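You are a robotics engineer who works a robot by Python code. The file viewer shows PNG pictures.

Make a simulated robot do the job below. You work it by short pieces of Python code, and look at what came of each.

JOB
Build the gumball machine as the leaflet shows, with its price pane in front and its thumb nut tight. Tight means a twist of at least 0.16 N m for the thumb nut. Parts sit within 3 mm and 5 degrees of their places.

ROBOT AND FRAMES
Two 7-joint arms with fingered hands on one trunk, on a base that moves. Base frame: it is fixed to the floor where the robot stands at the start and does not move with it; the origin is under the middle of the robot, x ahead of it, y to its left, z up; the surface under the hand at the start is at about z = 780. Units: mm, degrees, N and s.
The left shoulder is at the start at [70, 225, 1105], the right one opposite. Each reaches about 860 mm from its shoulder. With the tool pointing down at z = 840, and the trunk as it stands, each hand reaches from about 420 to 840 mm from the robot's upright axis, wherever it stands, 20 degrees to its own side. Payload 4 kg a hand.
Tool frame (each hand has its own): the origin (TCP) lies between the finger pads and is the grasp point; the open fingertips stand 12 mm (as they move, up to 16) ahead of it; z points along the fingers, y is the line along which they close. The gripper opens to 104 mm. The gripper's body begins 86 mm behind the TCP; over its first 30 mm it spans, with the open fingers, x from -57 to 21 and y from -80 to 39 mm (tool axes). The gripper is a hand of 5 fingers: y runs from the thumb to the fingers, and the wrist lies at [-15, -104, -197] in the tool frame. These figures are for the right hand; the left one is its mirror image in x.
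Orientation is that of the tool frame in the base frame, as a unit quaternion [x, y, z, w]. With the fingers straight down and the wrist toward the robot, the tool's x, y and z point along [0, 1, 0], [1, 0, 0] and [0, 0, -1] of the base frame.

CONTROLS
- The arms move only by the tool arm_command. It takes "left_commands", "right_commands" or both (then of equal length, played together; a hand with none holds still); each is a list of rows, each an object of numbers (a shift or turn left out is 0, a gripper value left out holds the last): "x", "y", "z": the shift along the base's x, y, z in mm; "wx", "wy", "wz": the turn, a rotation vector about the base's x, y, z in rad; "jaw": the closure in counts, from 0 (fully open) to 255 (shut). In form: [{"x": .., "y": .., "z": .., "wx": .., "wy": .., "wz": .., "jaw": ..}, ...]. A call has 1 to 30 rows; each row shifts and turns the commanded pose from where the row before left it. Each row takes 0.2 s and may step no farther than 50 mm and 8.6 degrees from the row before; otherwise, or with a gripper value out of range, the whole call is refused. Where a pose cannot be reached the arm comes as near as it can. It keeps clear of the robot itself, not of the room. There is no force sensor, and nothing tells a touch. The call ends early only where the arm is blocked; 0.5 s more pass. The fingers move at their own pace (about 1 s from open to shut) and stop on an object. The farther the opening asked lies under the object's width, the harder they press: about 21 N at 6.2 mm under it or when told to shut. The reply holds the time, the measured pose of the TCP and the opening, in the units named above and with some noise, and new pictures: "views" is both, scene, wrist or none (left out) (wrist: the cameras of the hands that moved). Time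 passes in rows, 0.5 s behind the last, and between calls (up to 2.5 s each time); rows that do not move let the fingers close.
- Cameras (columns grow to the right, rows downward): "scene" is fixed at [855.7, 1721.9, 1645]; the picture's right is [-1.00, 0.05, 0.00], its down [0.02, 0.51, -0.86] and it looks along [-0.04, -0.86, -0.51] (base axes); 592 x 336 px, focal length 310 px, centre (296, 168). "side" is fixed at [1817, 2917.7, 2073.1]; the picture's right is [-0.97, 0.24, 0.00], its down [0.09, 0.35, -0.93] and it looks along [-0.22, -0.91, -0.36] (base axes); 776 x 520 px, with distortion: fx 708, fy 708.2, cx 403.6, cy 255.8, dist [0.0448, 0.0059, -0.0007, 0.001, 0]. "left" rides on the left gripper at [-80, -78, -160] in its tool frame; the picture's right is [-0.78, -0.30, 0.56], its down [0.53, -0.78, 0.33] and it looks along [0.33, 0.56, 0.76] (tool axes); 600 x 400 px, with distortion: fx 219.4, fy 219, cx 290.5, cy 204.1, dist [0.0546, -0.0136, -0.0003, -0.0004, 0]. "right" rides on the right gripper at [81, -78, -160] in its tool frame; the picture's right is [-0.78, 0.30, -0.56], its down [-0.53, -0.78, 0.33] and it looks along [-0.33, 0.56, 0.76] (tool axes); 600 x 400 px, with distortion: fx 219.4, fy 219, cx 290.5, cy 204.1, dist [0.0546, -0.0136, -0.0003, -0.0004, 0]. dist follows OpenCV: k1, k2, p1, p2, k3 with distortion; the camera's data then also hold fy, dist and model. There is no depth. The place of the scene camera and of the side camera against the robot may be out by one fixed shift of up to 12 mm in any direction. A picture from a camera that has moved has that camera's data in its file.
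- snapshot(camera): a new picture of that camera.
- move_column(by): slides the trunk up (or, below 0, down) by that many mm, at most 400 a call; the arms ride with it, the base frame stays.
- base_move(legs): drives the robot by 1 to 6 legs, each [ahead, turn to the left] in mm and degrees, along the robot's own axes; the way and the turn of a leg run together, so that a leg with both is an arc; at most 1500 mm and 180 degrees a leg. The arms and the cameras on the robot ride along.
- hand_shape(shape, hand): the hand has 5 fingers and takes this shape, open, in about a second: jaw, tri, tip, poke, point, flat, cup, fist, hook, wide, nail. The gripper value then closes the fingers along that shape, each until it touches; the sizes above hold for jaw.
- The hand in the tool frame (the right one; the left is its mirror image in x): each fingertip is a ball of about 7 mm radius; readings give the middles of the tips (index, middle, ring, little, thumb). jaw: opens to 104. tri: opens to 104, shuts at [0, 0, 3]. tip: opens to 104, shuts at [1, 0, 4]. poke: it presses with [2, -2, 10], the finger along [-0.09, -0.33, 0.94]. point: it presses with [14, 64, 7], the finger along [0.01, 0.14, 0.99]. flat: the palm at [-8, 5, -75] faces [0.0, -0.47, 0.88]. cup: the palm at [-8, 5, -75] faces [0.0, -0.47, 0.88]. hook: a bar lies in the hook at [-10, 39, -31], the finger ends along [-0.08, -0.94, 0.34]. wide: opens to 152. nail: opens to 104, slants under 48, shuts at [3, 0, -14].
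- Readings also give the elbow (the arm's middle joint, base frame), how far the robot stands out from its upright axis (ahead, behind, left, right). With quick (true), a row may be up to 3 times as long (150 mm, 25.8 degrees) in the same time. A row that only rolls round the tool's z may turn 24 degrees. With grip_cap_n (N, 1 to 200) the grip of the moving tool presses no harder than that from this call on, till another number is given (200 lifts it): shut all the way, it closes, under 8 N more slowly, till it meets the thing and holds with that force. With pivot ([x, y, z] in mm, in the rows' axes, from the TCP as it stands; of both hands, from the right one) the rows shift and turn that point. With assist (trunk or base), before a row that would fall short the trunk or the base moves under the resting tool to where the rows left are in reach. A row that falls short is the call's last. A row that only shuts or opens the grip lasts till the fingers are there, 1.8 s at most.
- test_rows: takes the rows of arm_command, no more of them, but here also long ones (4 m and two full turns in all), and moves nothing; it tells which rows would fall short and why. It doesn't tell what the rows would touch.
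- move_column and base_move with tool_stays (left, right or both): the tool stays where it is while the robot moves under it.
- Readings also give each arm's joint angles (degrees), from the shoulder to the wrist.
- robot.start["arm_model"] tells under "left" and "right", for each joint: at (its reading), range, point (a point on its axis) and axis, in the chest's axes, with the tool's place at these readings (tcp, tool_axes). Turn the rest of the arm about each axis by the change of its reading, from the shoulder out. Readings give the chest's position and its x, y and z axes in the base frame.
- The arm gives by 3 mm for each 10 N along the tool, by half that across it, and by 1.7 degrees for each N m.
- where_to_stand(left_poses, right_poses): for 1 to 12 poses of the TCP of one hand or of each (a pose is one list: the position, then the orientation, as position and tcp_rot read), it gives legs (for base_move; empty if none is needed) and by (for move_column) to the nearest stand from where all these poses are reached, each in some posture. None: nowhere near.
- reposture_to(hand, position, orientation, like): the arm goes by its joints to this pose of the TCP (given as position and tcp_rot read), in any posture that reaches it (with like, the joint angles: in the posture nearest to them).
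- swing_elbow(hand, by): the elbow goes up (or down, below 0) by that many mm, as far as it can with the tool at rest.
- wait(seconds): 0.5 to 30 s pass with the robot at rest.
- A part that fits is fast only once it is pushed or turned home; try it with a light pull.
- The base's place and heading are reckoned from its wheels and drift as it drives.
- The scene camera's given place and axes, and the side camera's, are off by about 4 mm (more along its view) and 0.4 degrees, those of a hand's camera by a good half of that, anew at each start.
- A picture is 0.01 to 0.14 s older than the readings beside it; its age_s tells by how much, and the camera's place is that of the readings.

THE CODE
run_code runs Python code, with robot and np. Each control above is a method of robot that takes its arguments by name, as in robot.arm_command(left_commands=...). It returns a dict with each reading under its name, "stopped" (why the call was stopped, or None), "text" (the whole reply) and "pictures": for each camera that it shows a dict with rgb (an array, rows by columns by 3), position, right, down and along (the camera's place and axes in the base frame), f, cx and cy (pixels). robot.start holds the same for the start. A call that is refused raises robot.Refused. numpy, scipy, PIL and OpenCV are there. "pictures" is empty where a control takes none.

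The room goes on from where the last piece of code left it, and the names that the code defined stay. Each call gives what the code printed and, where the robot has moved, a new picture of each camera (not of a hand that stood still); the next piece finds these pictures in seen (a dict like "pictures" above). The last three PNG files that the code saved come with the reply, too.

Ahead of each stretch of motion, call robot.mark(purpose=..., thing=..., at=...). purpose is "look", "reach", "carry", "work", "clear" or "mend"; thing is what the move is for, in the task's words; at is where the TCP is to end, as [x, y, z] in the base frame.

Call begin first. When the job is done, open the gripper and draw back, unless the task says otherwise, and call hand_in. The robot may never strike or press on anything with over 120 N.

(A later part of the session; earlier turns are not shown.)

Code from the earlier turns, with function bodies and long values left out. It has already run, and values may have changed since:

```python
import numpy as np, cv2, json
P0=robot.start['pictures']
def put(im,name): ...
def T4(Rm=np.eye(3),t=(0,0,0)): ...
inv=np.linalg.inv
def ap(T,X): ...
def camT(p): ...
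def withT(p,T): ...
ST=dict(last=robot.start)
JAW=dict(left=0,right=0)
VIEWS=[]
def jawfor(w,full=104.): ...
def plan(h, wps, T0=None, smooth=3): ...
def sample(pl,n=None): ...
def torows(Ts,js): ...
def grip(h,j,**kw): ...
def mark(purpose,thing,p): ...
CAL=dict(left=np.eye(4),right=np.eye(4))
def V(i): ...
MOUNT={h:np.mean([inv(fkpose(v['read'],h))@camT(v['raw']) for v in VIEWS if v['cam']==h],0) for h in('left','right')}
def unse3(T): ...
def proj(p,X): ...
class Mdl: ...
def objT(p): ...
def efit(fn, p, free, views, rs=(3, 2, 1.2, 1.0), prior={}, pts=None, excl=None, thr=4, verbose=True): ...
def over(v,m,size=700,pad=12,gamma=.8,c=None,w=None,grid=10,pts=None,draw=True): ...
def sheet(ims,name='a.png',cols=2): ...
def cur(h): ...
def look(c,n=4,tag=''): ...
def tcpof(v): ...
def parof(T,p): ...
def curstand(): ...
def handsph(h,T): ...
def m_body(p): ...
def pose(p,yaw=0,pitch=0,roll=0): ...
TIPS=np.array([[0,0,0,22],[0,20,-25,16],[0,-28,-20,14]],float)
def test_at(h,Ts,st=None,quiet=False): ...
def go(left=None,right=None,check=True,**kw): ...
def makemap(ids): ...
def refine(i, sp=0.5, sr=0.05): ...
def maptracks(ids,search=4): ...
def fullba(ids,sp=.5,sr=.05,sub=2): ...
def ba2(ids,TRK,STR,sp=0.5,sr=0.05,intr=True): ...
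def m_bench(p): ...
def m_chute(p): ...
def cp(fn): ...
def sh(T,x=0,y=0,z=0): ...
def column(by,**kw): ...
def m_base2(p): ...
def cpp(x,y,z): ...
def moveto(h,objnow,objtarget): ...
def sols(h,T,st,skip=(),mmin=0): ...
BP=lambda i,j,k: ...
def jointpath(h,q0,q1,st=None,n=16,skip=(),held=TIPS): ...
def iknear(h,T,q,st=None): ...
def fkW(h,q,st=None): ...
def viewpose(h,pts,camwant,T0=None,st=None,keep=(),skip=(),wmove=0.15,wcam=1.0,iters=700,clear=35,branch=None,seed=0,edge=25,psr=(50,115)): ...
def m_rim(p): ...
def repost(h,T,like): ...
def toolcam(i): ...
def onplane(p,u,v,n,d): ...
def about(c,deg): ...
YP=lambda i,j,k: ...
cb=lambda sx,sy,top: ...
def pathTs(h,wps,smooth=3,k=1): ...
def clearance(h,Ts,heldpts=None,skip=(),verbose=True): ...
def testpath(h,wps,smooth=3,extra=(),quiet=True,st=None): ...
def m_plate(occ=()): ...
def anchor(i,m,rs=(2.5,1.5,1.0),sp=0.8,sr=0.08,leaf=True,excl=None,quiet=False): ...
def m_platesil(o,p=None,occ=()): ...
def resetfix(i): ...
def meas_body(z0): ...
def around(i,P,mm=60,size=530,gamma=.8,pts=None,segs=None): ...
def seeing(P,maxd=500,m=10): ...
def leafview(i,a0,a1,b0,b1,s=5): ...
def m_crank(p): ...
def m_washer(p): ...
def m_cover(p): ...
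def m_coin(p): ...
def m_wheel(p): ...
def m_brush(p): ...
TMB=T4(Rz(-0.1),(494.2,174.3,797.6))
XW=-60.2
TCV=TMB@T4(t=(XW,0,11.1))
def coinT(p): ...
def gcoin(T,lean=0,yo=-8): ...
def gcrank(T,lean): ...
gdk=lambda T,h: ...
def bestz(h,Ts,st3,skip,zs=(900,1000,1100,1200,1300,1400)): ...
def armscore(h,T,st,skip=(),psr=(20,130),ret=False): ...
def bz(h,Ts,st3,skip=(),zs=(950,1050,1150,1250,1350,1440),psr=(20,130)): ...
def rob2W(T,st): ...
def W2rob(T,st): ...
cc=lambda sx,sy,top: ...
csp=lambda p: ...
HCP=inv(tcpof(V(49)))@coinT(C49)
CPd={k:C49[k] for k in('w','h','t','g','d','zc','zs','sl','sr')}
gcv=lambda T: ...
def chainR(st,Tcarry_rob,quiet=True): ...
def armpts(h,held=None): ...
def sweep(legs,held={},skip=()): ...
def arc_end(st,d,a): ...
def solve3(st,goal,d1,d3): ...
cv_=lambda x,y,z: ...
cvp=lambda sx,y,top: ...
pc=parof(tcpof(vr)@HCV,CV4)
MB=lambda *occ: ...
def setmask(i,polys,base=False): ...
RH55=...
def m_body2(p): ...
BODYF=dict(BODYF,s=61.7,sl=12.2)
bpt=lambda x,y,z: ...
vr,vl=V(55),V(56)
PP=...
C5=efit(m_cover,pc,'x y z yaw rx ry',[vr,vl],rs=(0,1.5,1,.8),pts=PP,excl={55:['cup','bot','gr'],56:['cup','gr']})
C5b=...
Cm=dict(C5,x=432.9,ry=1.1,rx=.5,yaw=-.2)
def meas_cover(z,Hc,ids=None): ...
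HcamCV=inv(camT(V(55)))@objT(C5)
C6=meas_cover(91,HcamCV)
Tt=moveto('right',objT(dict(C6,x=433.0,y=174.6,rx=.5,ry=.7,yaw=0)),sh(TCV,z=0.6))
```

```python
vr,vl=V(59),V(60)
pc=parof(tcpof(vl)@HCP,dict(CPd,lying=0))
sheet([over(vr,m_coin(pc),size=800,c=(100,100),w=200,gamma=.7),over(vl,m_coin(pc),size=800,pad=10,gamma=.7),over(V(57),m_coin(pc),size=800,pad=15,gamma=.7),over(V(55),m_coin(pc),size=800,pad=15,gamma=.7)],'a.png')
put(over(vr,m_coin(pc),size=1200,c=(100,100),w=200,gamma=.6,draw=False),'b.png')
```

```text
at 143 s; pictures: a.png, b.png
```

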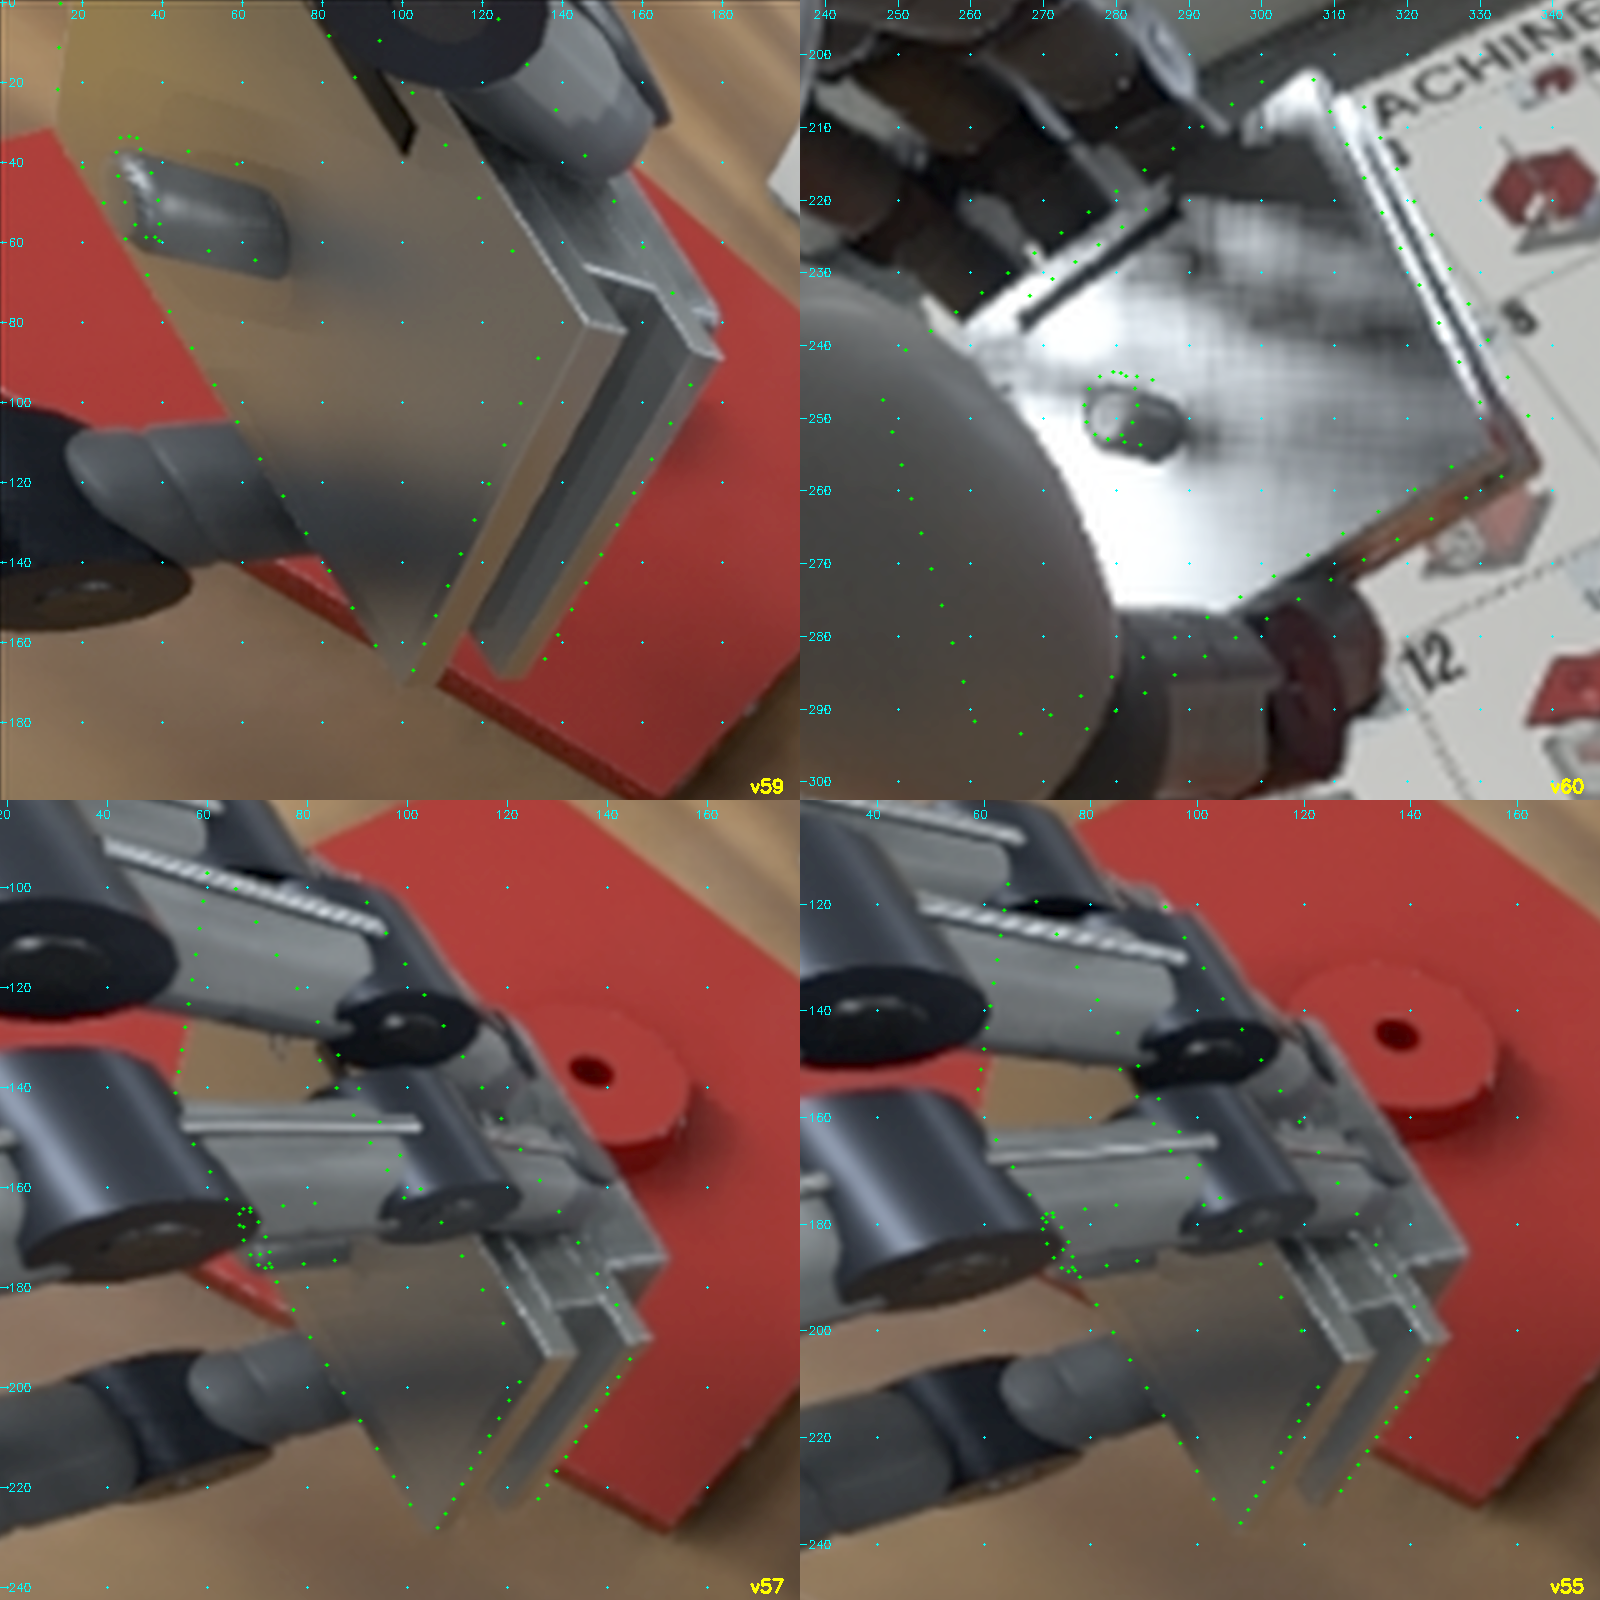

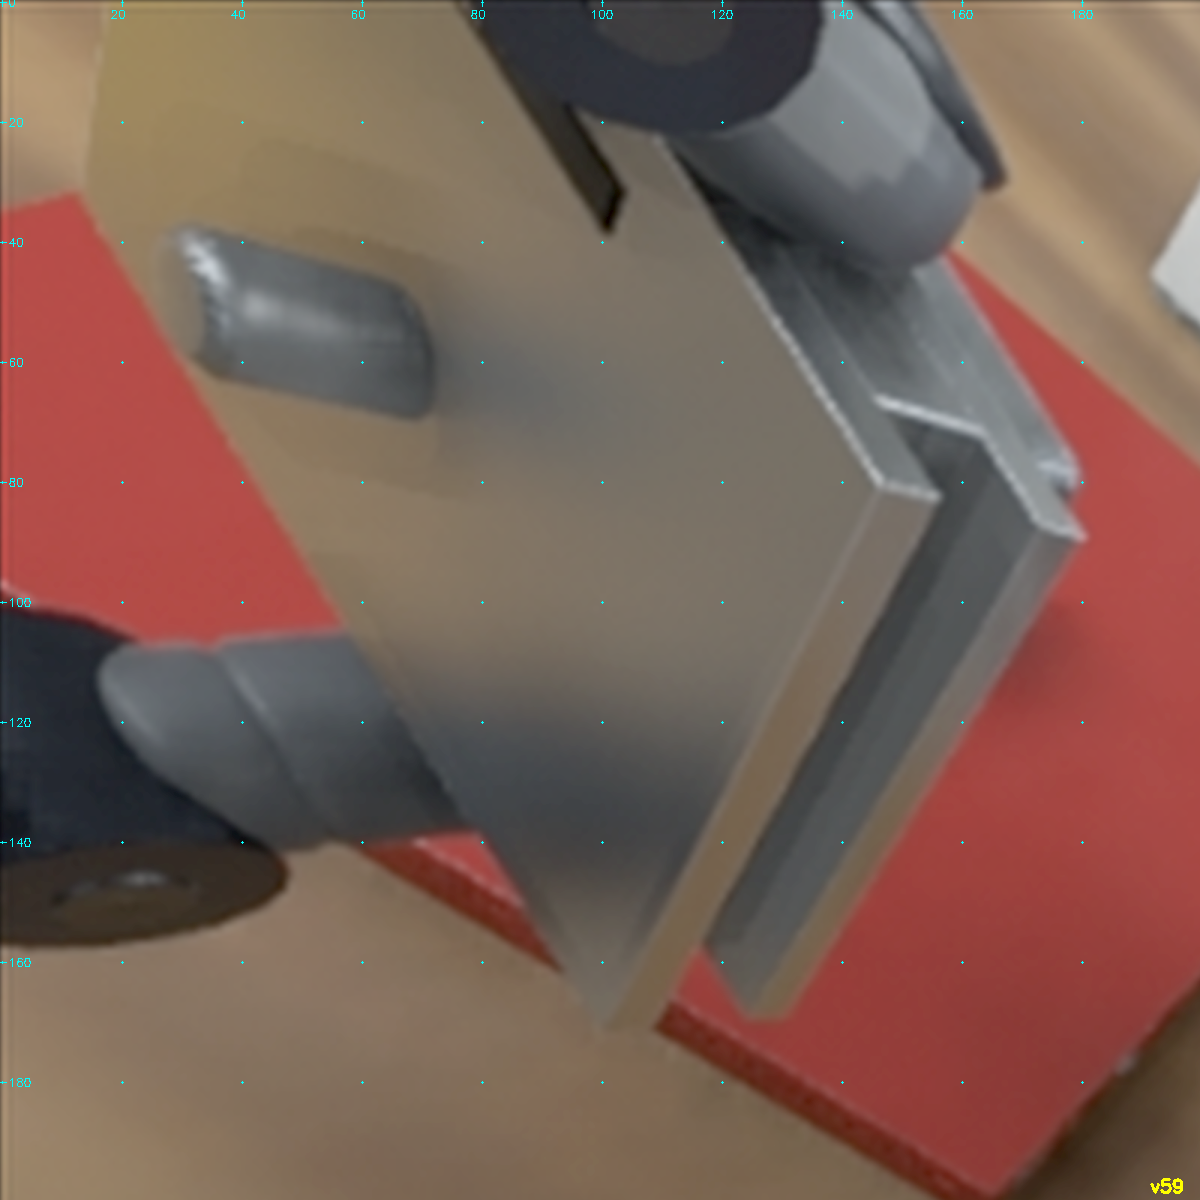

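```python
def m_coin(p):
    m=Mdl();m.T=coinT(p);w=p['w']/2;t=p['t']/2;h=p['h'];g=p['g']/2;d=w-p['d'];zb=p.get('zb',0)
    m.seg((-t,-w,h),(-t,w,h),14,tag='topf');m.seg((-t,-w,0),(-t,w,0),14,tag='botf');m.seg((t,-w,zb),(t,w,zb),14,tag='botb')
    for j in(-1,1):
        m.seg((-t,j*w,0),(-t,j*w,h),10,tag='vf');m.seg((t,j*w,zb),(t,j*w,h),10,tag='vb')
        m.seg((-g,j*w,0),(-g,j*w,h),8,tag='vg');m.seg((g,j*w,zb),(g,j*w,h),8,tag='vg')
    m.solid(-t,t,-d,d,zb,h);m.solid(-t,-g,-w,w,0,h);m.solid(g,t,-w,w,zb,h)
    m.seg((-t,-12,p['zc']),(-t,12,p['zc']),6,kind=2,tag='slot')
    m.sil((-t,0,p['zs']),(-t-p['sl']+2,0,p['zs']),p['sr'],5,'spsil')
    return m.fin()
cq=lambda f:(lambda p: ap(coinT(p),np.array([f(p)],float)))
K=dict(TRf=cq(lambda p:(-p['t']/2,-p['w']/2,p['h'])),TRfi=cq(lambda p:(-p['g']/2,-p['w']/2,p['h'])),TRbi=cq(lambda p:(p['g']/2,-p['w']/2,p['h'])),TRb=cq(lambda p:(p['t']/2,-p['w']/2,p['h'])),
 BRf=cq(lambda p:(-p['t']/2,-p['w']/2,0)),BRfi=cq(lambda p:(-p['g']/2,-p['w']/2,0)),BRbi=cq(lambda p:(p['g']/2,-p['w']/2,p['zb'])),BRb=cq(lambda p:(p['t']/2,-p['w']/2,p['zb'])),BLf=cq(lambda p:(-p['t']/2,p['w']/2,0)),
 Wf=cq(lambda p:(-p['g']/2,-p['w']/2+p['d'],p['h'])),Wb=cq(lambda p:(p['g']/2,-p['w']/2+p['d'],p['h'])),tip=cq(lambda p:(-p['t']/2-p['sl'],0,p['zs'])))
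vr=V(59);v7=V(57);v5=V(55);vl=V(60)
for i in(55,57,59): VIEWS[i]['raw'].pop('mask',None)
setmask(59,[[(76,0),(170,0),(170,50),(140,48),(106,26),(85,18)],[(0,95),(60,100),(85,140),(45,160),(0,160)]])
setmask(57,[[(0,60),(140,110),(150,150),(135,172),(70,180),(0,180)],[(0,190),(85,188),(95,208),(0,235)]])
setmask(55,[[(0,80),(135,125),(145,165),(130,188),(75,193),(0,198)],[(0,205),(87,198),(97,216),(0,245)]])
vr=V(59);v7=V(57);v5=V(55)
PP=[(vr,K[k],uv,.6) for k,uv in dict(TRf=(146.3,80.5),TRfi=(156.8,82),TRbi=(172.3,87.5),TRb=(181,89.3),BRf=(100,170.5),BRfi=(108.5,171),BRbi=(124.8,169.5),BRb=(130.7,169.5),BLf=(13.5,32.5),Wf=(145.3,66.3),Wb=(163.3,71.8),tip=(30.5,49)).items()]
CPa=efit(m_coin,dict(pc,zb=2,sl=13,t=12,g=6,d=7),'x y z yaw rx ry w h t g d zb sl zs sr zc',[vr,v7,v5],rs=(0,1.5,1,.8),pts=PP,prior=dict(w=(74,.4),h=(52.5,1),sr=.5,zc=1))
PL=[(vl,K[k],uv,.6) for k,uv in dict(BRf=(333.6,255),tip=(279,249.7),TRf=(306.5,202.5)).items()]
CPb=efit(m_coin,CPa,'x y z',[vl],rs=(0,1.5,1,.8),pts=PL,excl=['vg'])
print(unse3(inv(coinT(CPa))@coinT(CPb)).round(2))
sheet([over(vr,m_coin(CPa),size=800,c=(100,100),w=200,gamma=.7),over(vl,m_coin(CPb),size=800,pad=10,gamma=.7),over(V(57),m_coin(CPa),size=800,pad=15,gamma=.7),over(vl,m_coin(CPa),size=800,pad=10,gamma=.7)],'a.png')
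```

```text
x=399.15(0.26) y=333.44(0.27) z=881.14(0.53) yaw=-26.13(0.19) rx=-3.19(0.42) ry=15.63(0.35) w=73.91(0.35) h=51.76(0.65) t=11.99(0.11) g=5.94(0.08) d=6.38(0.21) zb=0.13(0.47) sl=9.52(0.15) zs=22.94(0.37) sr=3.95(0.04) zc=46.94(1.00)
   n/medres: [(59, 60, 0.1), (57, 40, 0.14), (55, 29, 0.31)]
x=399.86(0.80) y=333.05(0.11) z=881.87(0.12)
   n/medres: [(60, 38, 0.18)]
[ 0.6 -0.1  0.9  0.   0.  -0. ]
at 143 s; pictures: a.png
```

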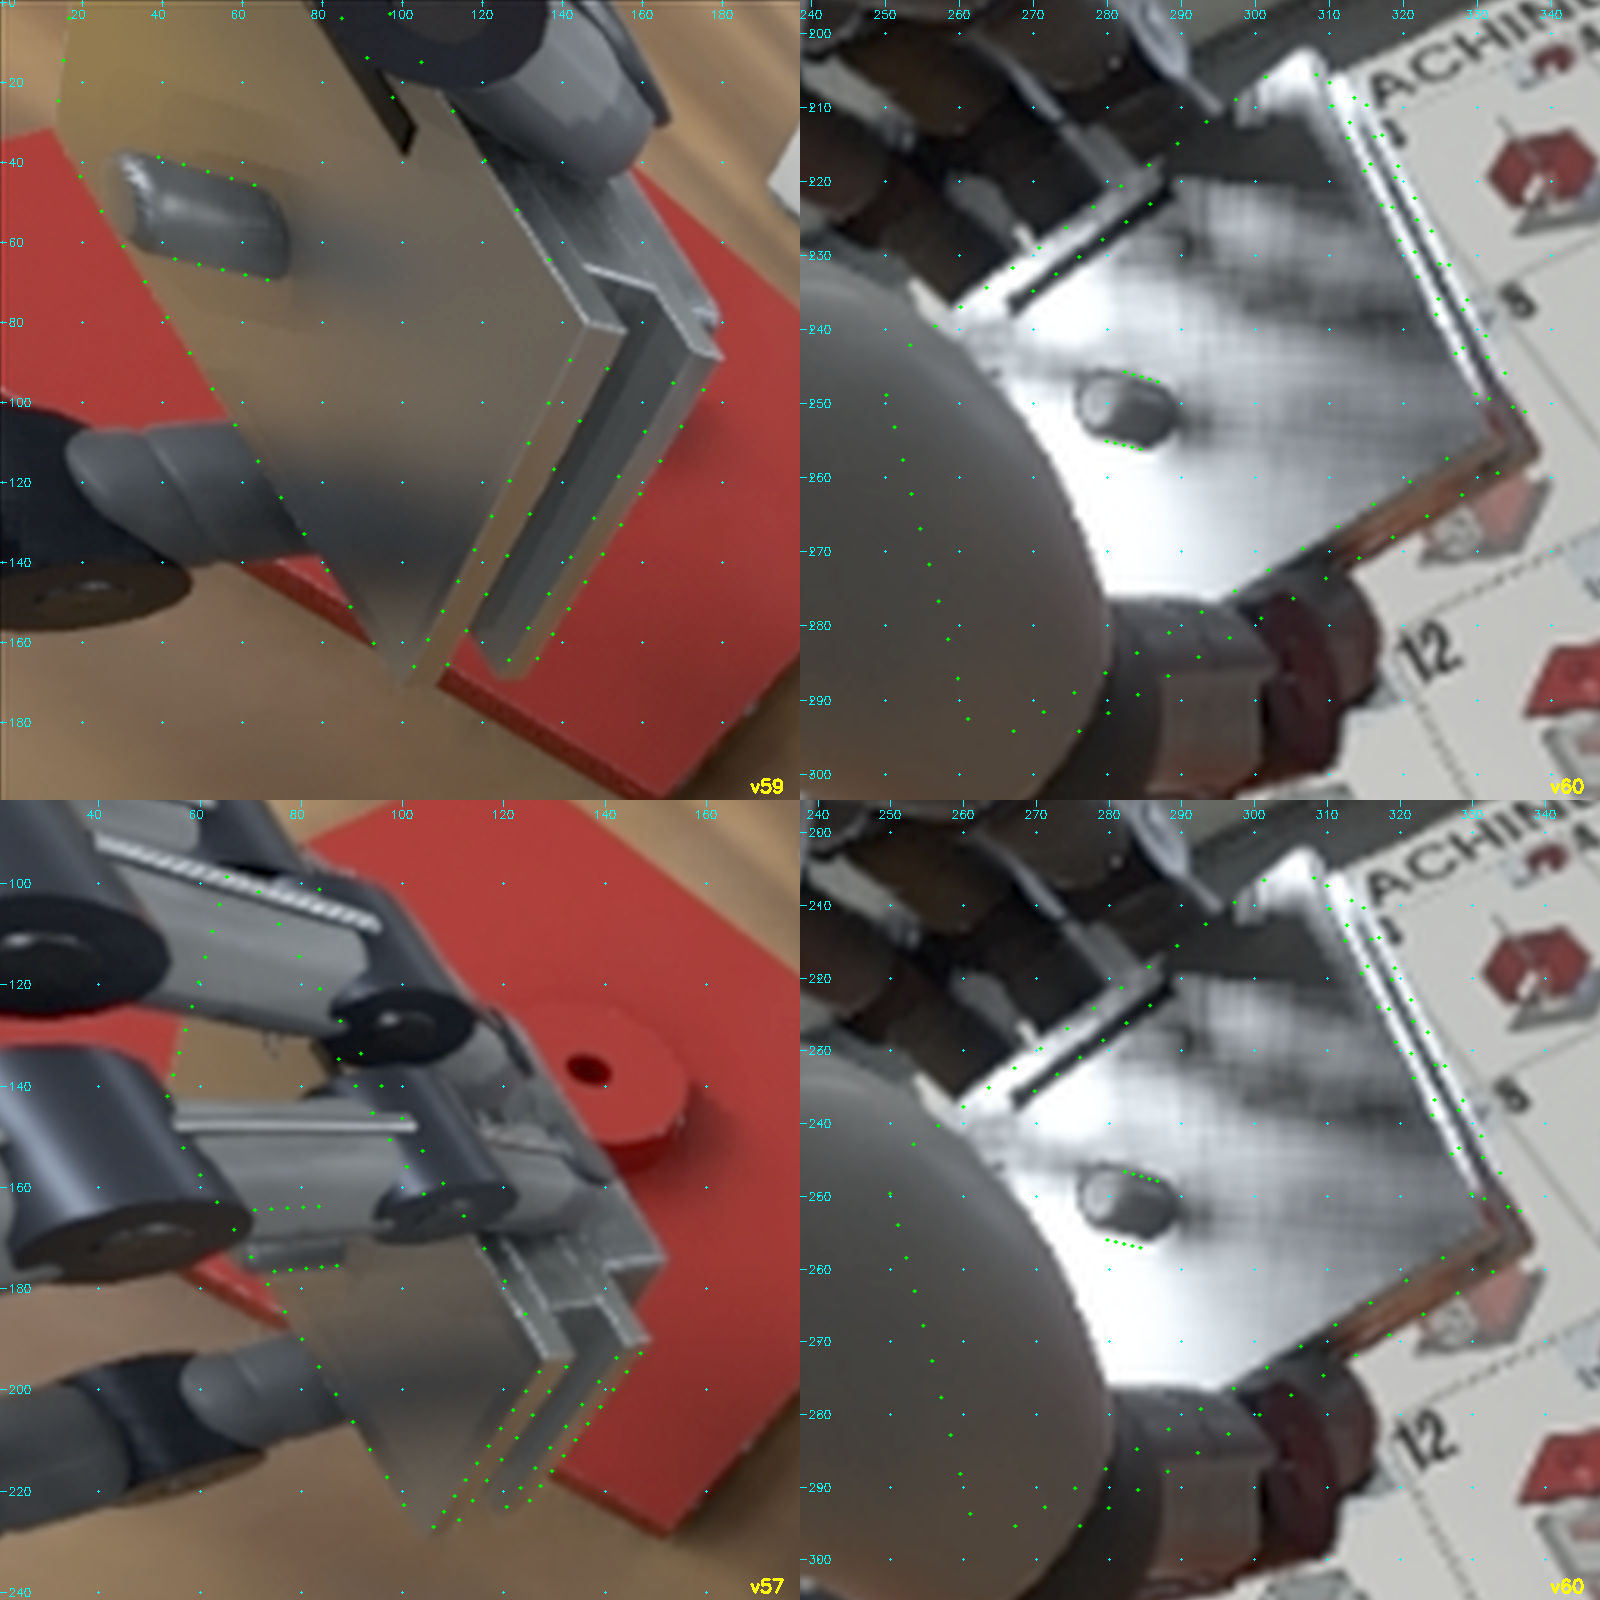

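```python
CPd={k:CPa[k] for k in('w','h','t','g','d','zc','zs','sl','sr','zb')};CPd.update(h=52,zb=0,lying=0)
HCP=inv(tcpof(V(60)))@coinT(CPb);HcamCP=inv(camT(V(60)))@coinT(CPb)
TCP_=TMB@T4(t=(XW,0,56.3));Tins=TCP_@inv(HCP);print(Tins[:3,3],Tins[:3,:3].round(3))
pts_=ap(TMB,np.array([[-62,31,109],[-62,-31,109],[-62,-62,109],[-62,-37,170],[-62,-37,56],[62,-62,109],[-62,-62,10]]))
Tc=cur('right')
Tv=viewpose('right',pts_,(410,-20,1000),T0=sh(Tc,z=90,y=-120),keep=[((300,175,920),(130,100,90))],iters=900,clear=40,edge=40,branch=None)
sols('right',Tv,curstand())
```

```text
[429.3 166.8 878.7] [[-0. -0.  1.]
 [ 1. -0.  0.]
 [ 0.  1.  0.]]
right [547.  24. 921.] [44. 26.  0.] (0, 41, 27, array([ 388.,  -15., 1027.]), [[51.0, 75.0], [72.0, 133.0], [85.0, 168.0], [98.0, 45.0], [59.0, 195.0], [243.0, 181.0], [54.0, 259.0]])
  ps -6..132 best 12 s=27 [7, 9, -11, 117, 29, -60, -15] hand 82
  ps -6..18 best 6 s=12 [6, 5, -8, 117, -152, 63, 160] hand 82
  ps 42..66 best 48 s=9 [20, 37, -37, 117, -155, 46, -160] hand 82
  ps 120..132 best 126 s=4 [102, 38, -141, 117, 160, 42, -54] hand 82
at 143 s; pictures: none, as the robot has not moved
```

```python
def mutual(TsL,TsR,heldL=None,heldR=None):
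    o=[]
    for a,b in zip(TsL,TsR):
        pl,rl=handsph('left',a);pr,rr=handsph('right',b)
        pl=np.r_[pl,ap(a,np.array([[0,45,-20],[0,-45,-10],[30,40,-20]]))];rl=np.r_[rl,[22,18,22]];pr=np.r_[pr,ap(b,np.array([[0,35,-20],[0,-25,-10],[-30,30,-20]]))];rr=np.r_[rr,[22,18,22]]
        if heldL is not None:pl=np.r_[pl,ap(a,heldL)];rl=np.r_[rl,np.zeros(len(heldL))]
        if heldR is not None:pr=np.r_[pr,ap(b,heldR)];rr=np.r_[rr,np.zeros(len(heldR))]
        o.append((np.linalg.norm(pl[:,None]-pr[None],axis=2)-rl[:,None]-rr[None]).min())
    return np.round(o).astype(int).tolist()
def both(WL,WR,smooth=3):
    pls={h:plan(h,w,smooth=smooth) for h,w in(('left',WL),('right',WR))};n=max(int(np.ceil(p['ts'][-1]+smooth-1)) for p in pls.values())
    return sample(pls['left'],n)[0],sample(pls['right'],n)[0]
cpH=ap(HCP,np.array([[x,y,z] for x in(-15,20) for y in(-37,0,37) for z in(0,52)]))
Tl=cur('left')
for Tv in [pose([547,24,921],44,26),pose([530,10,900],50,15),pose([520,20,900],60,10),pose([540,10,910],35,20)]:
    WR=[(sh(Tc,z=20),14,None),(sh(Tc,z=85,x=-2),30,None),(sh(Tc,z=100,y=-60,x=-8),40,None),(pose([470,50,940],25,10),40,None),(Tv,35,None)]
    ok,Ts=testpath('right',WR,quiet=False);c=withT(P0['right'],Tv@MOUNT['right']@CAL['right']);print(c['position'].round(),proj(c,pts_).round().tolist())
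WL=[(sh(Tl,y=1),1/7,None),(pose([385,250,945],-12,83),35,None),(sh(Tins,z=72,x=-22),30,None),(sh(Tins,z=70),18,None),(sh(Tins,z=60),8,None)]
ok,Ts=testpath('left',WL,quiet=False,extra=[sh(Tins,z=18),sh(Tins,z=22,x=-80)])
A,B=both(WL,WR);print(mutual(A,B,cpH));clearance('left',A,cpH);clearance('right',B,TIPS[:,:3]);
```

```text
right right hand would fall short: row 11, 12, 13 (row 11: joint 5 at its end (1 is at the shoulder); short by 11.0 mm and 4.0 degrees; another posture of the arm reaches the last pose; with assist the robot looks for a place from which the rows are in reach)
[ 388.  -15. 1027.] [[52.0, 73.0], [72.0, 131.0], [85.0, 166.0], [99.0, 44.0], [59.0, 194.0], [243.0, 180.0], [54.0, 257.0]]
right every row is in reach
[ 391.  -28. 1031.] [[119.0, 38.0], [131.0, 91.0], [139.0, 122.0], [153.0, 6.0], [121.0, 147.0], [275.0, 152.0], [116.0, 200.0]]
right every row is in reach
[ 395.  -31. 1041.] [[179.0, 52.0], [181.0, 98.0], [182.0, 126.0], [207.0, 28.0], [166.0, 144.0], [301.0, 163.0], [156.0, 190.0]]
right right hand would fall short: row 11, 12 (row 11: joint 5 at its end (1 is at the shoulder); short by 10.0 mm and 2.0 degrees; another posture of the arm reaches the last pose; with assist the robot looks for a place from which the rows are in reach)
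[ 387.    3. 1031.] [[4.0, 41.0], [46.0, 117.0], [71.0, 159.0], [60.0, 11.0], [46.0, 184.0], [238.0, 157.0], [55.0, 247.0]]
left left hand would fall short: row 12, 13, 14, 15, 16, 17 (row 12: the arm would meet the robot's body; short by 4.0 mm and 1.0 degrees; another posture of the arm reaches the last pose; with assist the robot looks for a place from which the rows are in reach)
[58, 60, 64, 71, 82, 88, 91, 109, 126, 128, 122, 115, 110, 102, 100, 111, 122, 126]
hand [79, 79, 79, 79, 79, 79, 79, 79, 82, 91, 85, 74, 66, 56, 42, 32, 29, 29]
held [56, 56, 56, 56, 56, 57, 57, 57, 53, 40, 31, 22, 18, 17, 18, 14, 9, 7]
hand [-25, -25, -22, -10, 7, 28, 33, 37, 44, 53, 63, 75, 84, 93, 99, 86, 78, 75]
held [-21, -21, -21, -12, -2, -1, 17, 29, 36, 38, 40, 49, 62, 73, 81, 83, 80, 79]
at 143 s; pictures: scene, side
```

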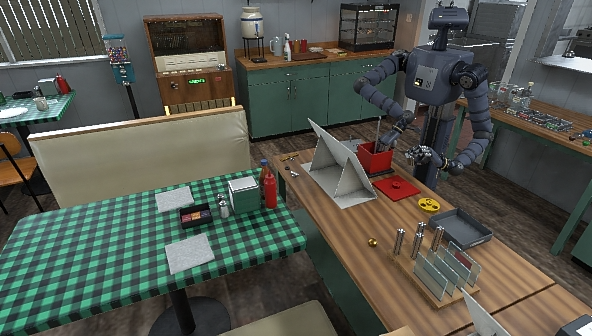

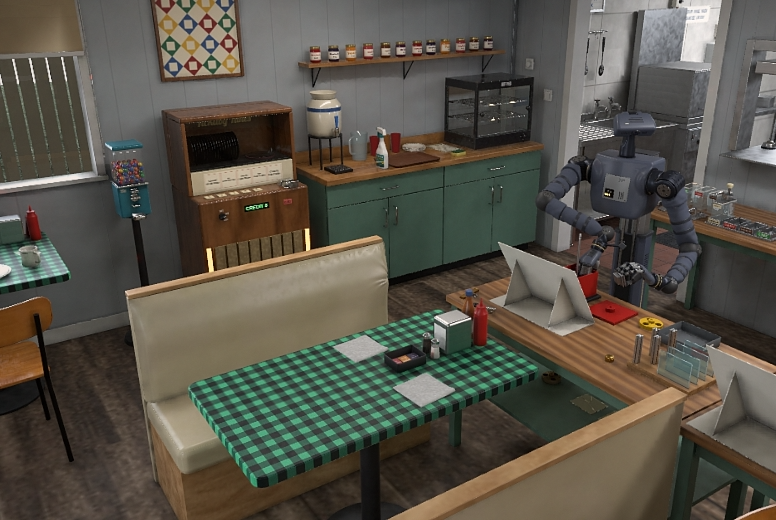

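```python
st=curstand()
for z in(70,18): print(z);sols('left',sh(Tins,z=z),st,('body','plate'))
for dz in(0,30,60,-40):
    s2=(*st[:3],st[3]+dz)
    for mid in(pose([385,250,945],-12,83),pose([390,260,960],-25,75),pose([380,240,945],0,90)):
        WL=[(sh(Tl,y=1,z=dz),1/7,None),(mid,35,None),(sh(Tins,z=72,x=-22),30,None),(sh(Tins,z=70),18,None),(sh(Tins,z=60),8,None)]
        print(dz,mid[:3,3],end=' ');test_at('left',[w[0] for w in WL]+[sh(Tins,z=18),sh(Tins,z=22,x=-60)],s2)
```

```text
70
  ps 0..102 best 42 s=43 [6, 31, -63, 101, -121, -69, 126] hand 86
  ps -6..102 best 30 s=43 [-2, 26, -51, 101, 49, 61, -48] hand 86
18
  ps 6..96 best 42 s=39 [6, 27, -65, 89, -124, -75, 133] hand 48
  ps -6..96 best 36 s=44 [2, 25, -58, 89, 51, 71, -45] hand 48
0 [385. 250. 945.] left left hand would fall short: row 3, 4, 5, 6, 7 (row 3: the arm would meet the robot's body; short by 49.0 mm and 9.0 degrees; another posture of the arm reaches the last pose; with assist the robot looks for a place from which the rows are in reach)
0 [390. 260. 960.] left left hand would fall short: row 3, 4, 5, 6, 7 (row 3: the arm would meet the robot's body; short by 48.0 mm and 16.0 degrees; another posture of the arm reaches the last pose; with assist the robot looks for a place from which the rows are in reach)
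0 [380. 240. 945.] left left hand would fall short: row 3, 4, 5 (row 3: the arm would meet the robot's body; short by 54.0 mm and 2.0 degrees; another posture of the arm reaches the last pose; with assist the robot looks for a place from which the rows are in reach)
30 [385. 250. 945.] left every row is in reach
30 [390. 260. 960.] left every row is in reach
30 [380. 240. 945.] left every row is in reach
60 [385. 250. 945.] left every row is in reach
60 [390. 260. 960.] left every row is in reach
60 [380. 240. 945.] left every row is in reach
-40 [385. 250. 945.] left left hand would fall short: row 3, 4, 5, 6, 7 (row 3: the arm would meet the robot's body; short by 54.0 mm and 10.0 degrees; the last pose is in reach with the trunk moved by 50.0 mm; with assist the robot looks for a place from which the rows are in reach)
-40 [390. 260. 960.] left left hand would fall short: row 3, 4, 5, 6, 7 (row 3: the arm would meet the robot's body; short by 47.0 mm and 16.0 degrees; the last pose is in reach with the trunk moved by 50.0 mm; with assist the robot looks for a place from which the rows are in reach)
-40 [380. 240. 945.] left left hand would fall short: row 3, 4, 5, 6, 7 (row 3: the arm would meet the robot's body; short by 63.0 mm and 2.0 degrees; the last pose is in reach with the trunk moved by 50.0 mm; with assist the robot looks for a place from which the rows are in reach)
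at 143 s; pictures: scene, side
```

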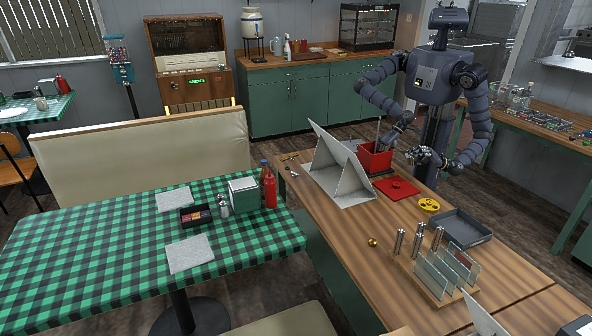

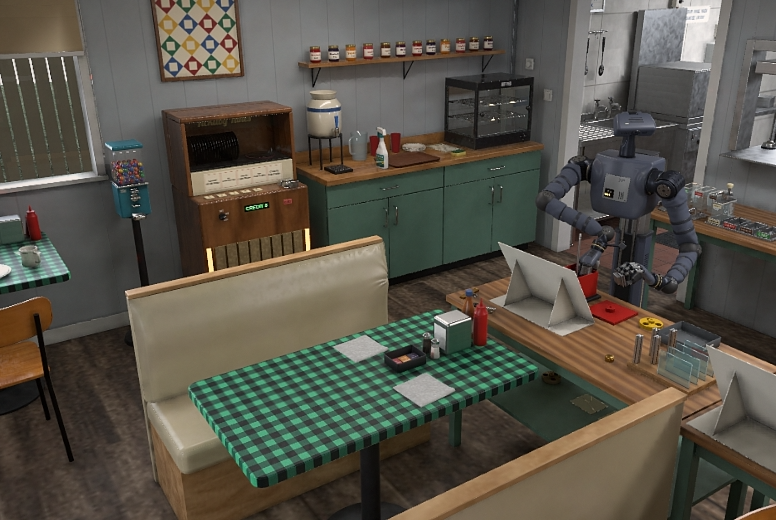

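```python
def testboth(WL,WR,extraL=(),extraR=(),smooth=3):
    pls={h:plan(h,w,smooth=smooth) for h,w in(('left',WL),('right',WR))};n=max(int(np.ceil(p['ts'][-1]+smooth-1)) for p in pls.values());k=max(len(extraL),len(extraR));n=min(n,30-k)
    A,B=sample(pls['left'],n)[0],sample(pls['right'],n)[0];A=list(A)+list(extraL);B=list(B)+list(extraR);A+=[A[-1]]*(n+1+k-len(A));B+=[B[-1]]*(n+1+k-len(B))
    t=robot.test_rows(left_commands=torows(A,[JAW['left']]*len(A)),right_commands=torows(B,[JAW['right']]*len(B)))['text'];print(t.split('fingertips at the last')[0][:600]);return t.startswith('every row')
Tv=pose([525,15,895],55,14)
WR=[(sh(Tc,z=20),14,None),(sh(Tc,z=88,x=-2),30,None),(sh(Tc,z=105,y=-60,x=-8),40,None),(pose([470,50,945],25,10),40,None),(Tv,35,None)]
WL=[(sh(Tl,y=1),1/7,None),(pose([385,250,945],-12,83),35,None),(sh(Tins,z=72,x=-22),30,None),(sh(Tins,z=70),18,None),(sh(Tins,z=59),8,None)]
testboth(WL,WR,extraL=[sh(Tins,z=18),sh(Tins,z=22,x=-80)])
A,B=both(WL,WR);print(mutual(A,B,cpH));print([(T[:3,3]-Tc[:3,3]).round().tolist() for T in B[:9]])
c=withT(P0['right'],Tv@MOUNT['right']@CAL['right']);print(c['position'].round(),proj(c,pts_).round().tolist())
```

```text
every row is in reach
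left 
[58, 60, 64, 73, 86, 87, 96, 120, 143, 151, 148, 145, 136, 121, 109, 101, 103, 108, 110]
[[0.0, 0.0, -0.0], [0.0, 0.0, 3.0], [-0.0, 0.0, 10.0], [-0.0, 0.0, 25.0], [-1.0, 0.0, 44.0], [-1.0, -0.0, 67.0], [-3.0, -8.0, 85.0], [-5.0, -30.0, 96.0], [-4.0, -57.0, 102.0]]
[ 391.  -33. 1029.] [[152.0, 42.0], [159.0, 90.0], [163.0, 119.0], [185.0, 11.0], [145.0, 143.0], [290.0, 155.0], [136.0, 194.0]]
at 143 s; pictures: scene, side
```

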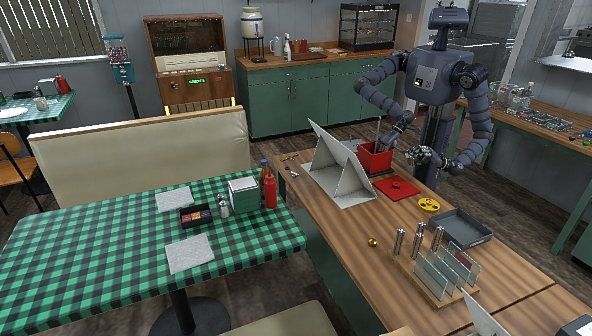

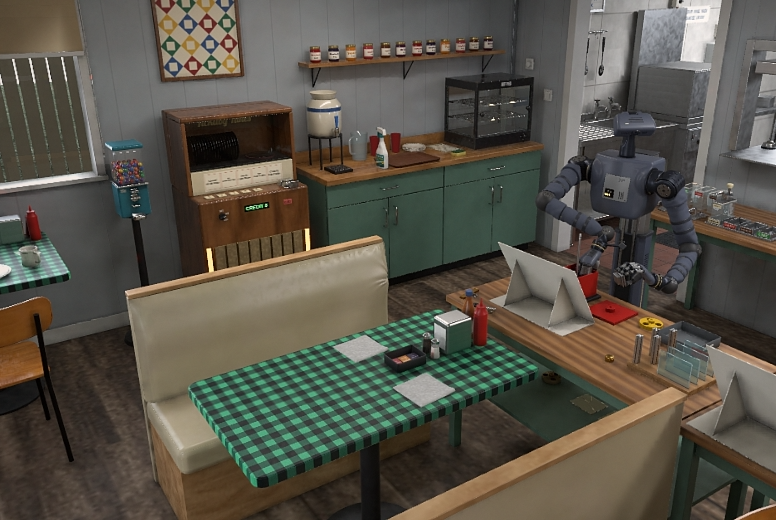

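```python
mark('clear','chute cover',Tv)
grip('right',jawfor(21))
offL=inv(tcpof(V(60)))@cur('left');print(unse3(offL).round(2))
Tin=Tins@offL
WL=[(sh(Tl,y=1),1/7,None),(pose([385,250,945],-12,83),35,None),(sh(Tin,z=73,x=-22),30,None),(sh(Tin,z=71),18,None),(sh(Tin,z=60),8,None)]
mark('carry','coin plate',sh(Tin,z=18))
go(left=WL,right=WR)
vr=look('right',6,'coin plate over slot');vl=look('left',6,'coin plate over slot')
CVF=parof(sh(TCV,z=1.2),C5)
pc=parof(camT(vl)@HcamCP,CPd)
sheet([over(vr,m_coin(pc),size=800,pad=40,gamma=.7),over(vl,m_coin(pc),size=800,pad=40,gamma=.7),over(vr,MB(m_coin(pc)),size=800,pad=10,gamma=.7),over(vl,MB(m_coin(pc)),size=800,pad=10,gamma=.7)],'a.png')
```

```text
right W [434.3 186.3 846.4] ypr [ 6.3  4.  -1.1] w 20.7 q [75.0, -1.0, -110.3, 96.1, -146.2, 88.7, -66.0] elbow [ 424.3 -113.8 1135.4]
   tips [[6.1, 16.9, 4.0], [-10.4, 15.8, 2.8], [-27.0, 18.2, 0.9], [-42.7, 19.0, -12.1], [-0.7, -17.8, 3.5]]
[ 1.3 -1.9  2.1 -0.1 -0.2  0.2]
left W [431.  166.7 937.2] ypr [ 0.6 90.5  2.8] w 46.8 q [-20.5, -3.4, -13.4, 97.1, -7.9, 49.5, -3.6] elbow [-62.  197.4 917.6]
   err [-0.4 -1.5  0.3] [ 0.1  0.2 -0.6] rows 17
right W [525.   15.2 895.8] ypr [55.1 13.8 -0.2] w 20.7 q [84.8, 48.5, -116.0, 113.5, -158.0, 25.8, -114.3] elbow [ 390.6 -384.7 1202.1]
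   err [0.  0.2 0.8] [-0.2 -0.   0.1] rows 17
view 61 right coin plate over slot
view 62 left coin plate over slot
at 148 s; pictures: scene, right, left, side, a.png
```

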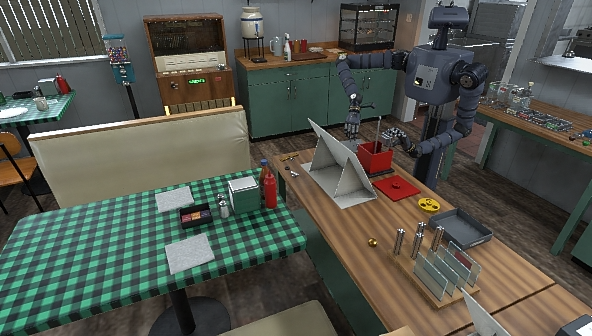

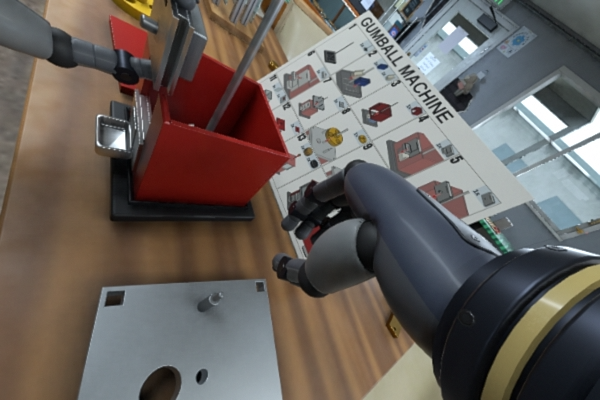

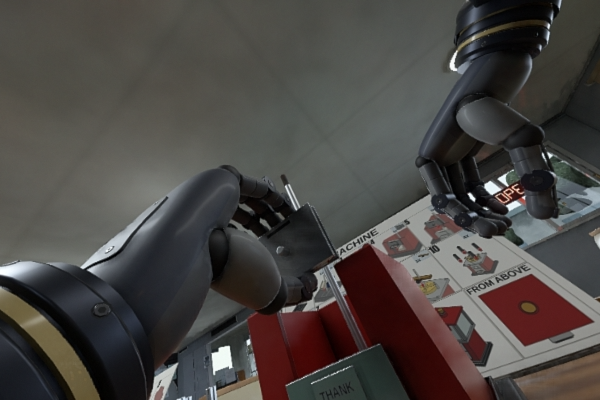

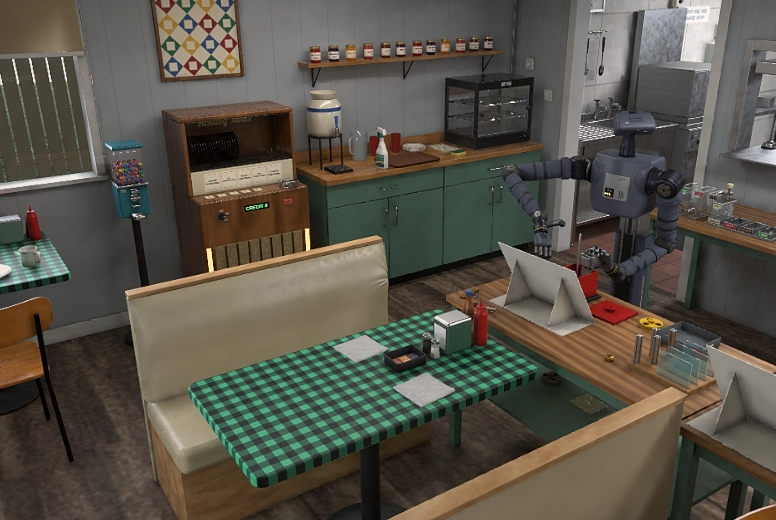

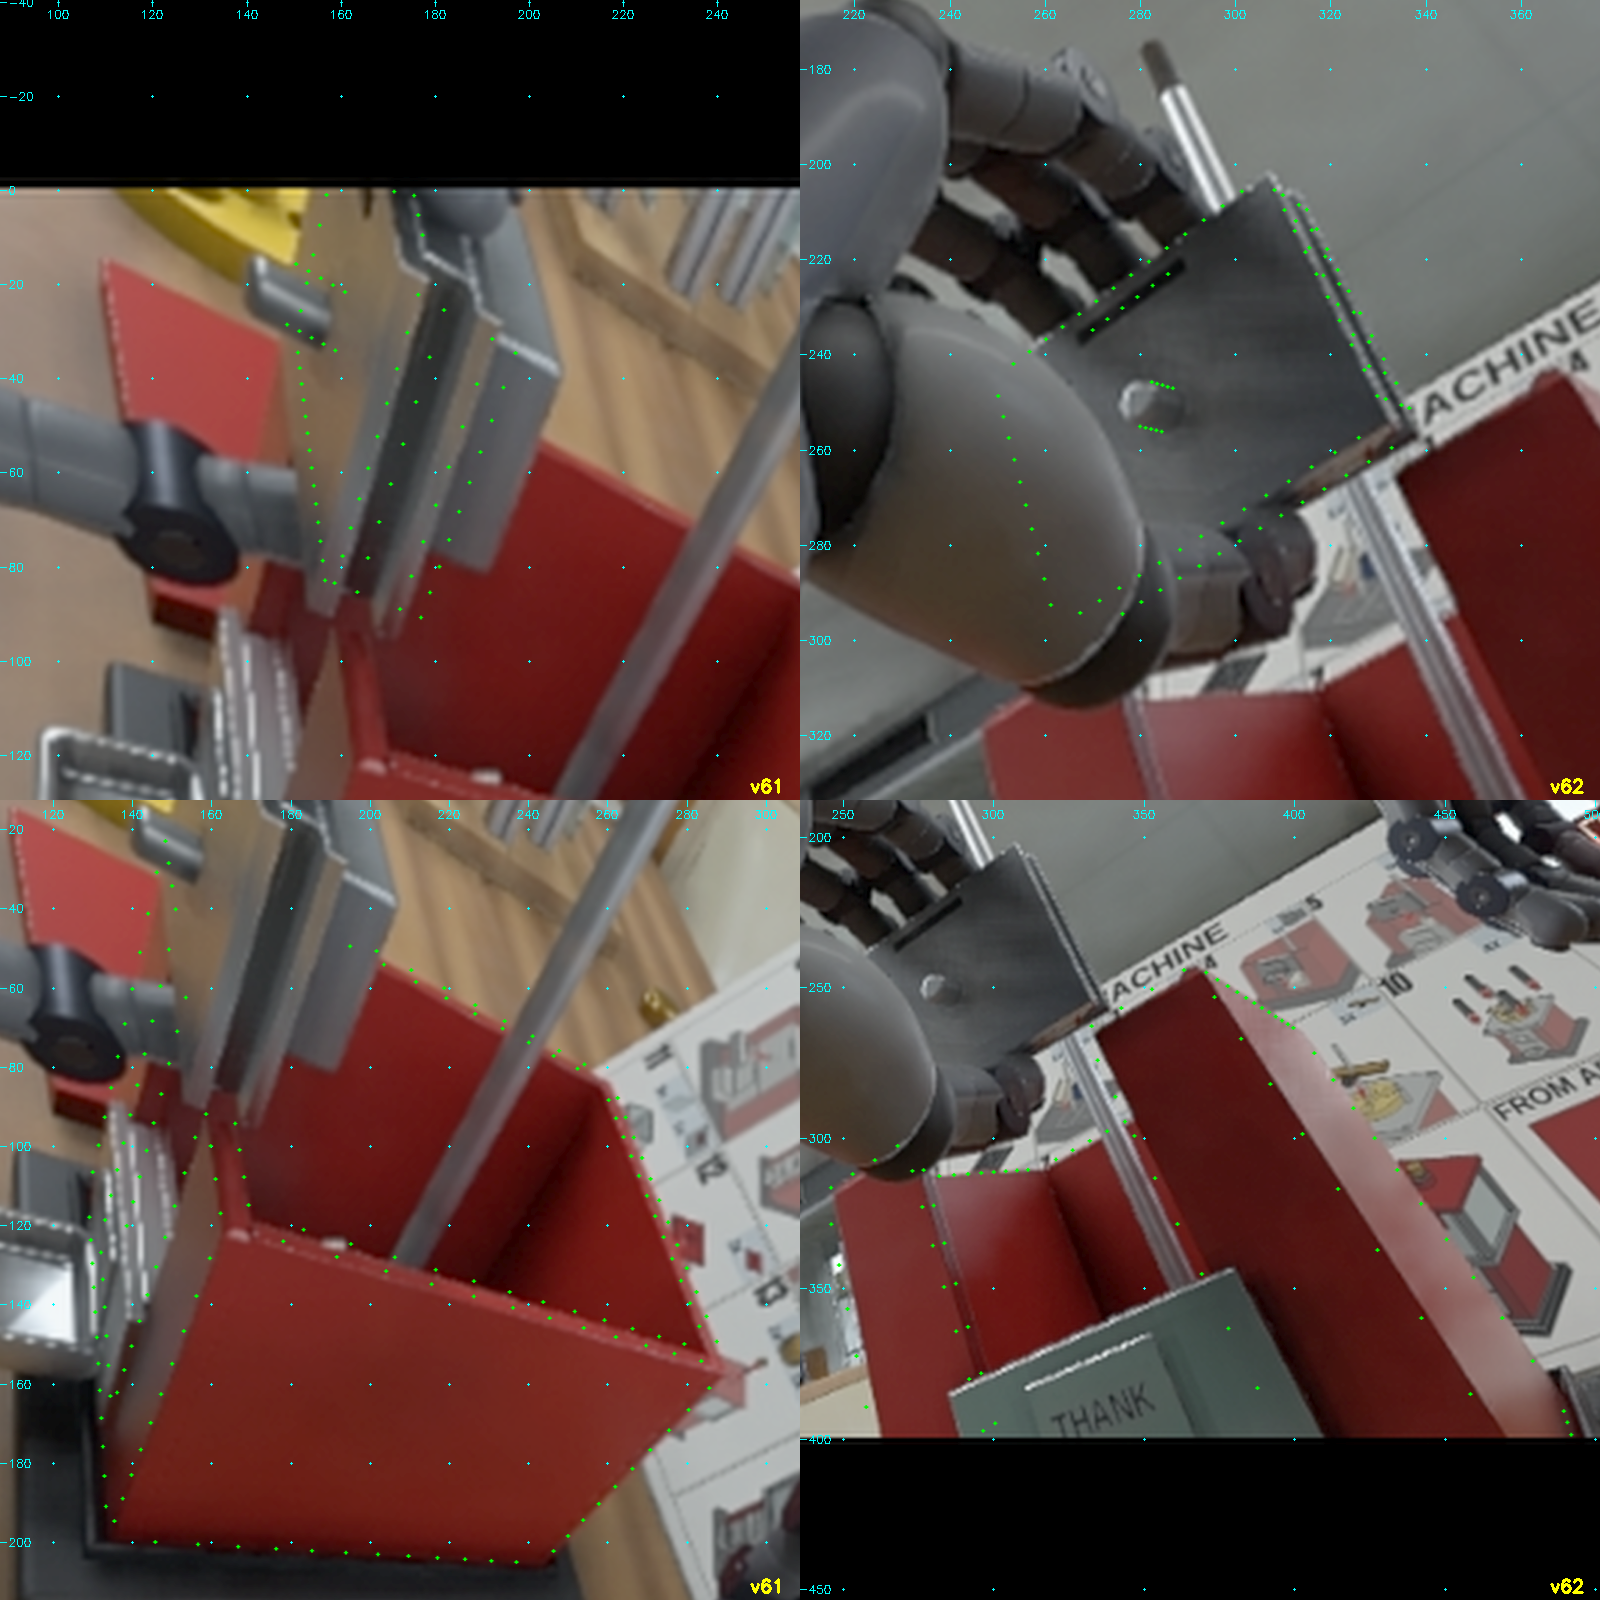

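```python
def occ(m,*o):
    for k in o:m.occ.extend(k.occ)
    return m
def m_covseat():
    return occ(m_cover(CVF),m_body(BODYF))
def anchor_machine(i,others,rs=(4,2.5,1.5,1),sp=2,sr=.2,leaf=True):
    return anchor(i,[occ(m_body(BODYF),m_cover(CVF),*others),occ(m_covseat(),*others)],rs=rs,sp=sp,sr=sr,excl=['o0','cup','gr','botb','topb','vb'],leaf=leaf)
setmask(61,[[(0,0),(110,35),(155,55),(155,85),(115,88),(0,70)]],base=True)
anchor_machine(61,[m_coin(pc)],leaf=False);anchor_machine(62,[m_coin(pc)])
vr,vl=V(61),V(62)
pc=parof(camT(vl)@HcamCP,CPd);print('own camera',unse3(inv(TCP_)@coinT(pc)).round(2))
PP=[(vr,K[k],uv,.7) for k,uv in dict(BRf=(153,89.5),BRfi=(158.5,91),BRbi=(167.5,94),BRb=(172,95),TRf=(177,19),tip=(141.5,19)).items()]
C8=efit(m_coin,pc,'x y z yaw rx ry',[vr,vl],rs=(0,1.5,1,.8),pts=PP,excl={62:['vg'],61:['slot']});print('rel',unse3(inv(TCP_)@coinT(C8)).round(2))
sheet([over(vr,m_coin(C8),size=800,c=(165,60),w=110,gamma=.7),over(vl,m_coin(C8),size=800,pad=20,gamma=.7),over(vr,MB(m_coin(C8)),size=800,c=(165,100),w=80,gamma=.7),over(vl,MB(m_coin(C8)),size=800,c=(335,300),w=200,gamma=.7)],'a.png')
```

```text
anchor 61 n [105, 31] 0 shift W [0.22, 0.07, 2.04] rot [0.01, -0.2, -0.16] med 0.19
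anchor 62 n [66, 18] 141 shift W [-2.38, 0.71, 1.11] rot [-0.15, 0.11, 0.12] med 0.03
own camera [-0.4  0.8 59.   0.4  0.3 -0.7]
x=432.75(0.10) y=174.92(0.17) z=912.28(0.09) yaw=0.10(0.14) rx=1.15(0.28) ry=1.90(0.27)
   n/medres: [(61, 32, 0.21), (62, 39, 0.39)]
rel [-1.2  0.5 58.4  1.1  1.9  0.2]
at 148 s; pictures: a.png
```

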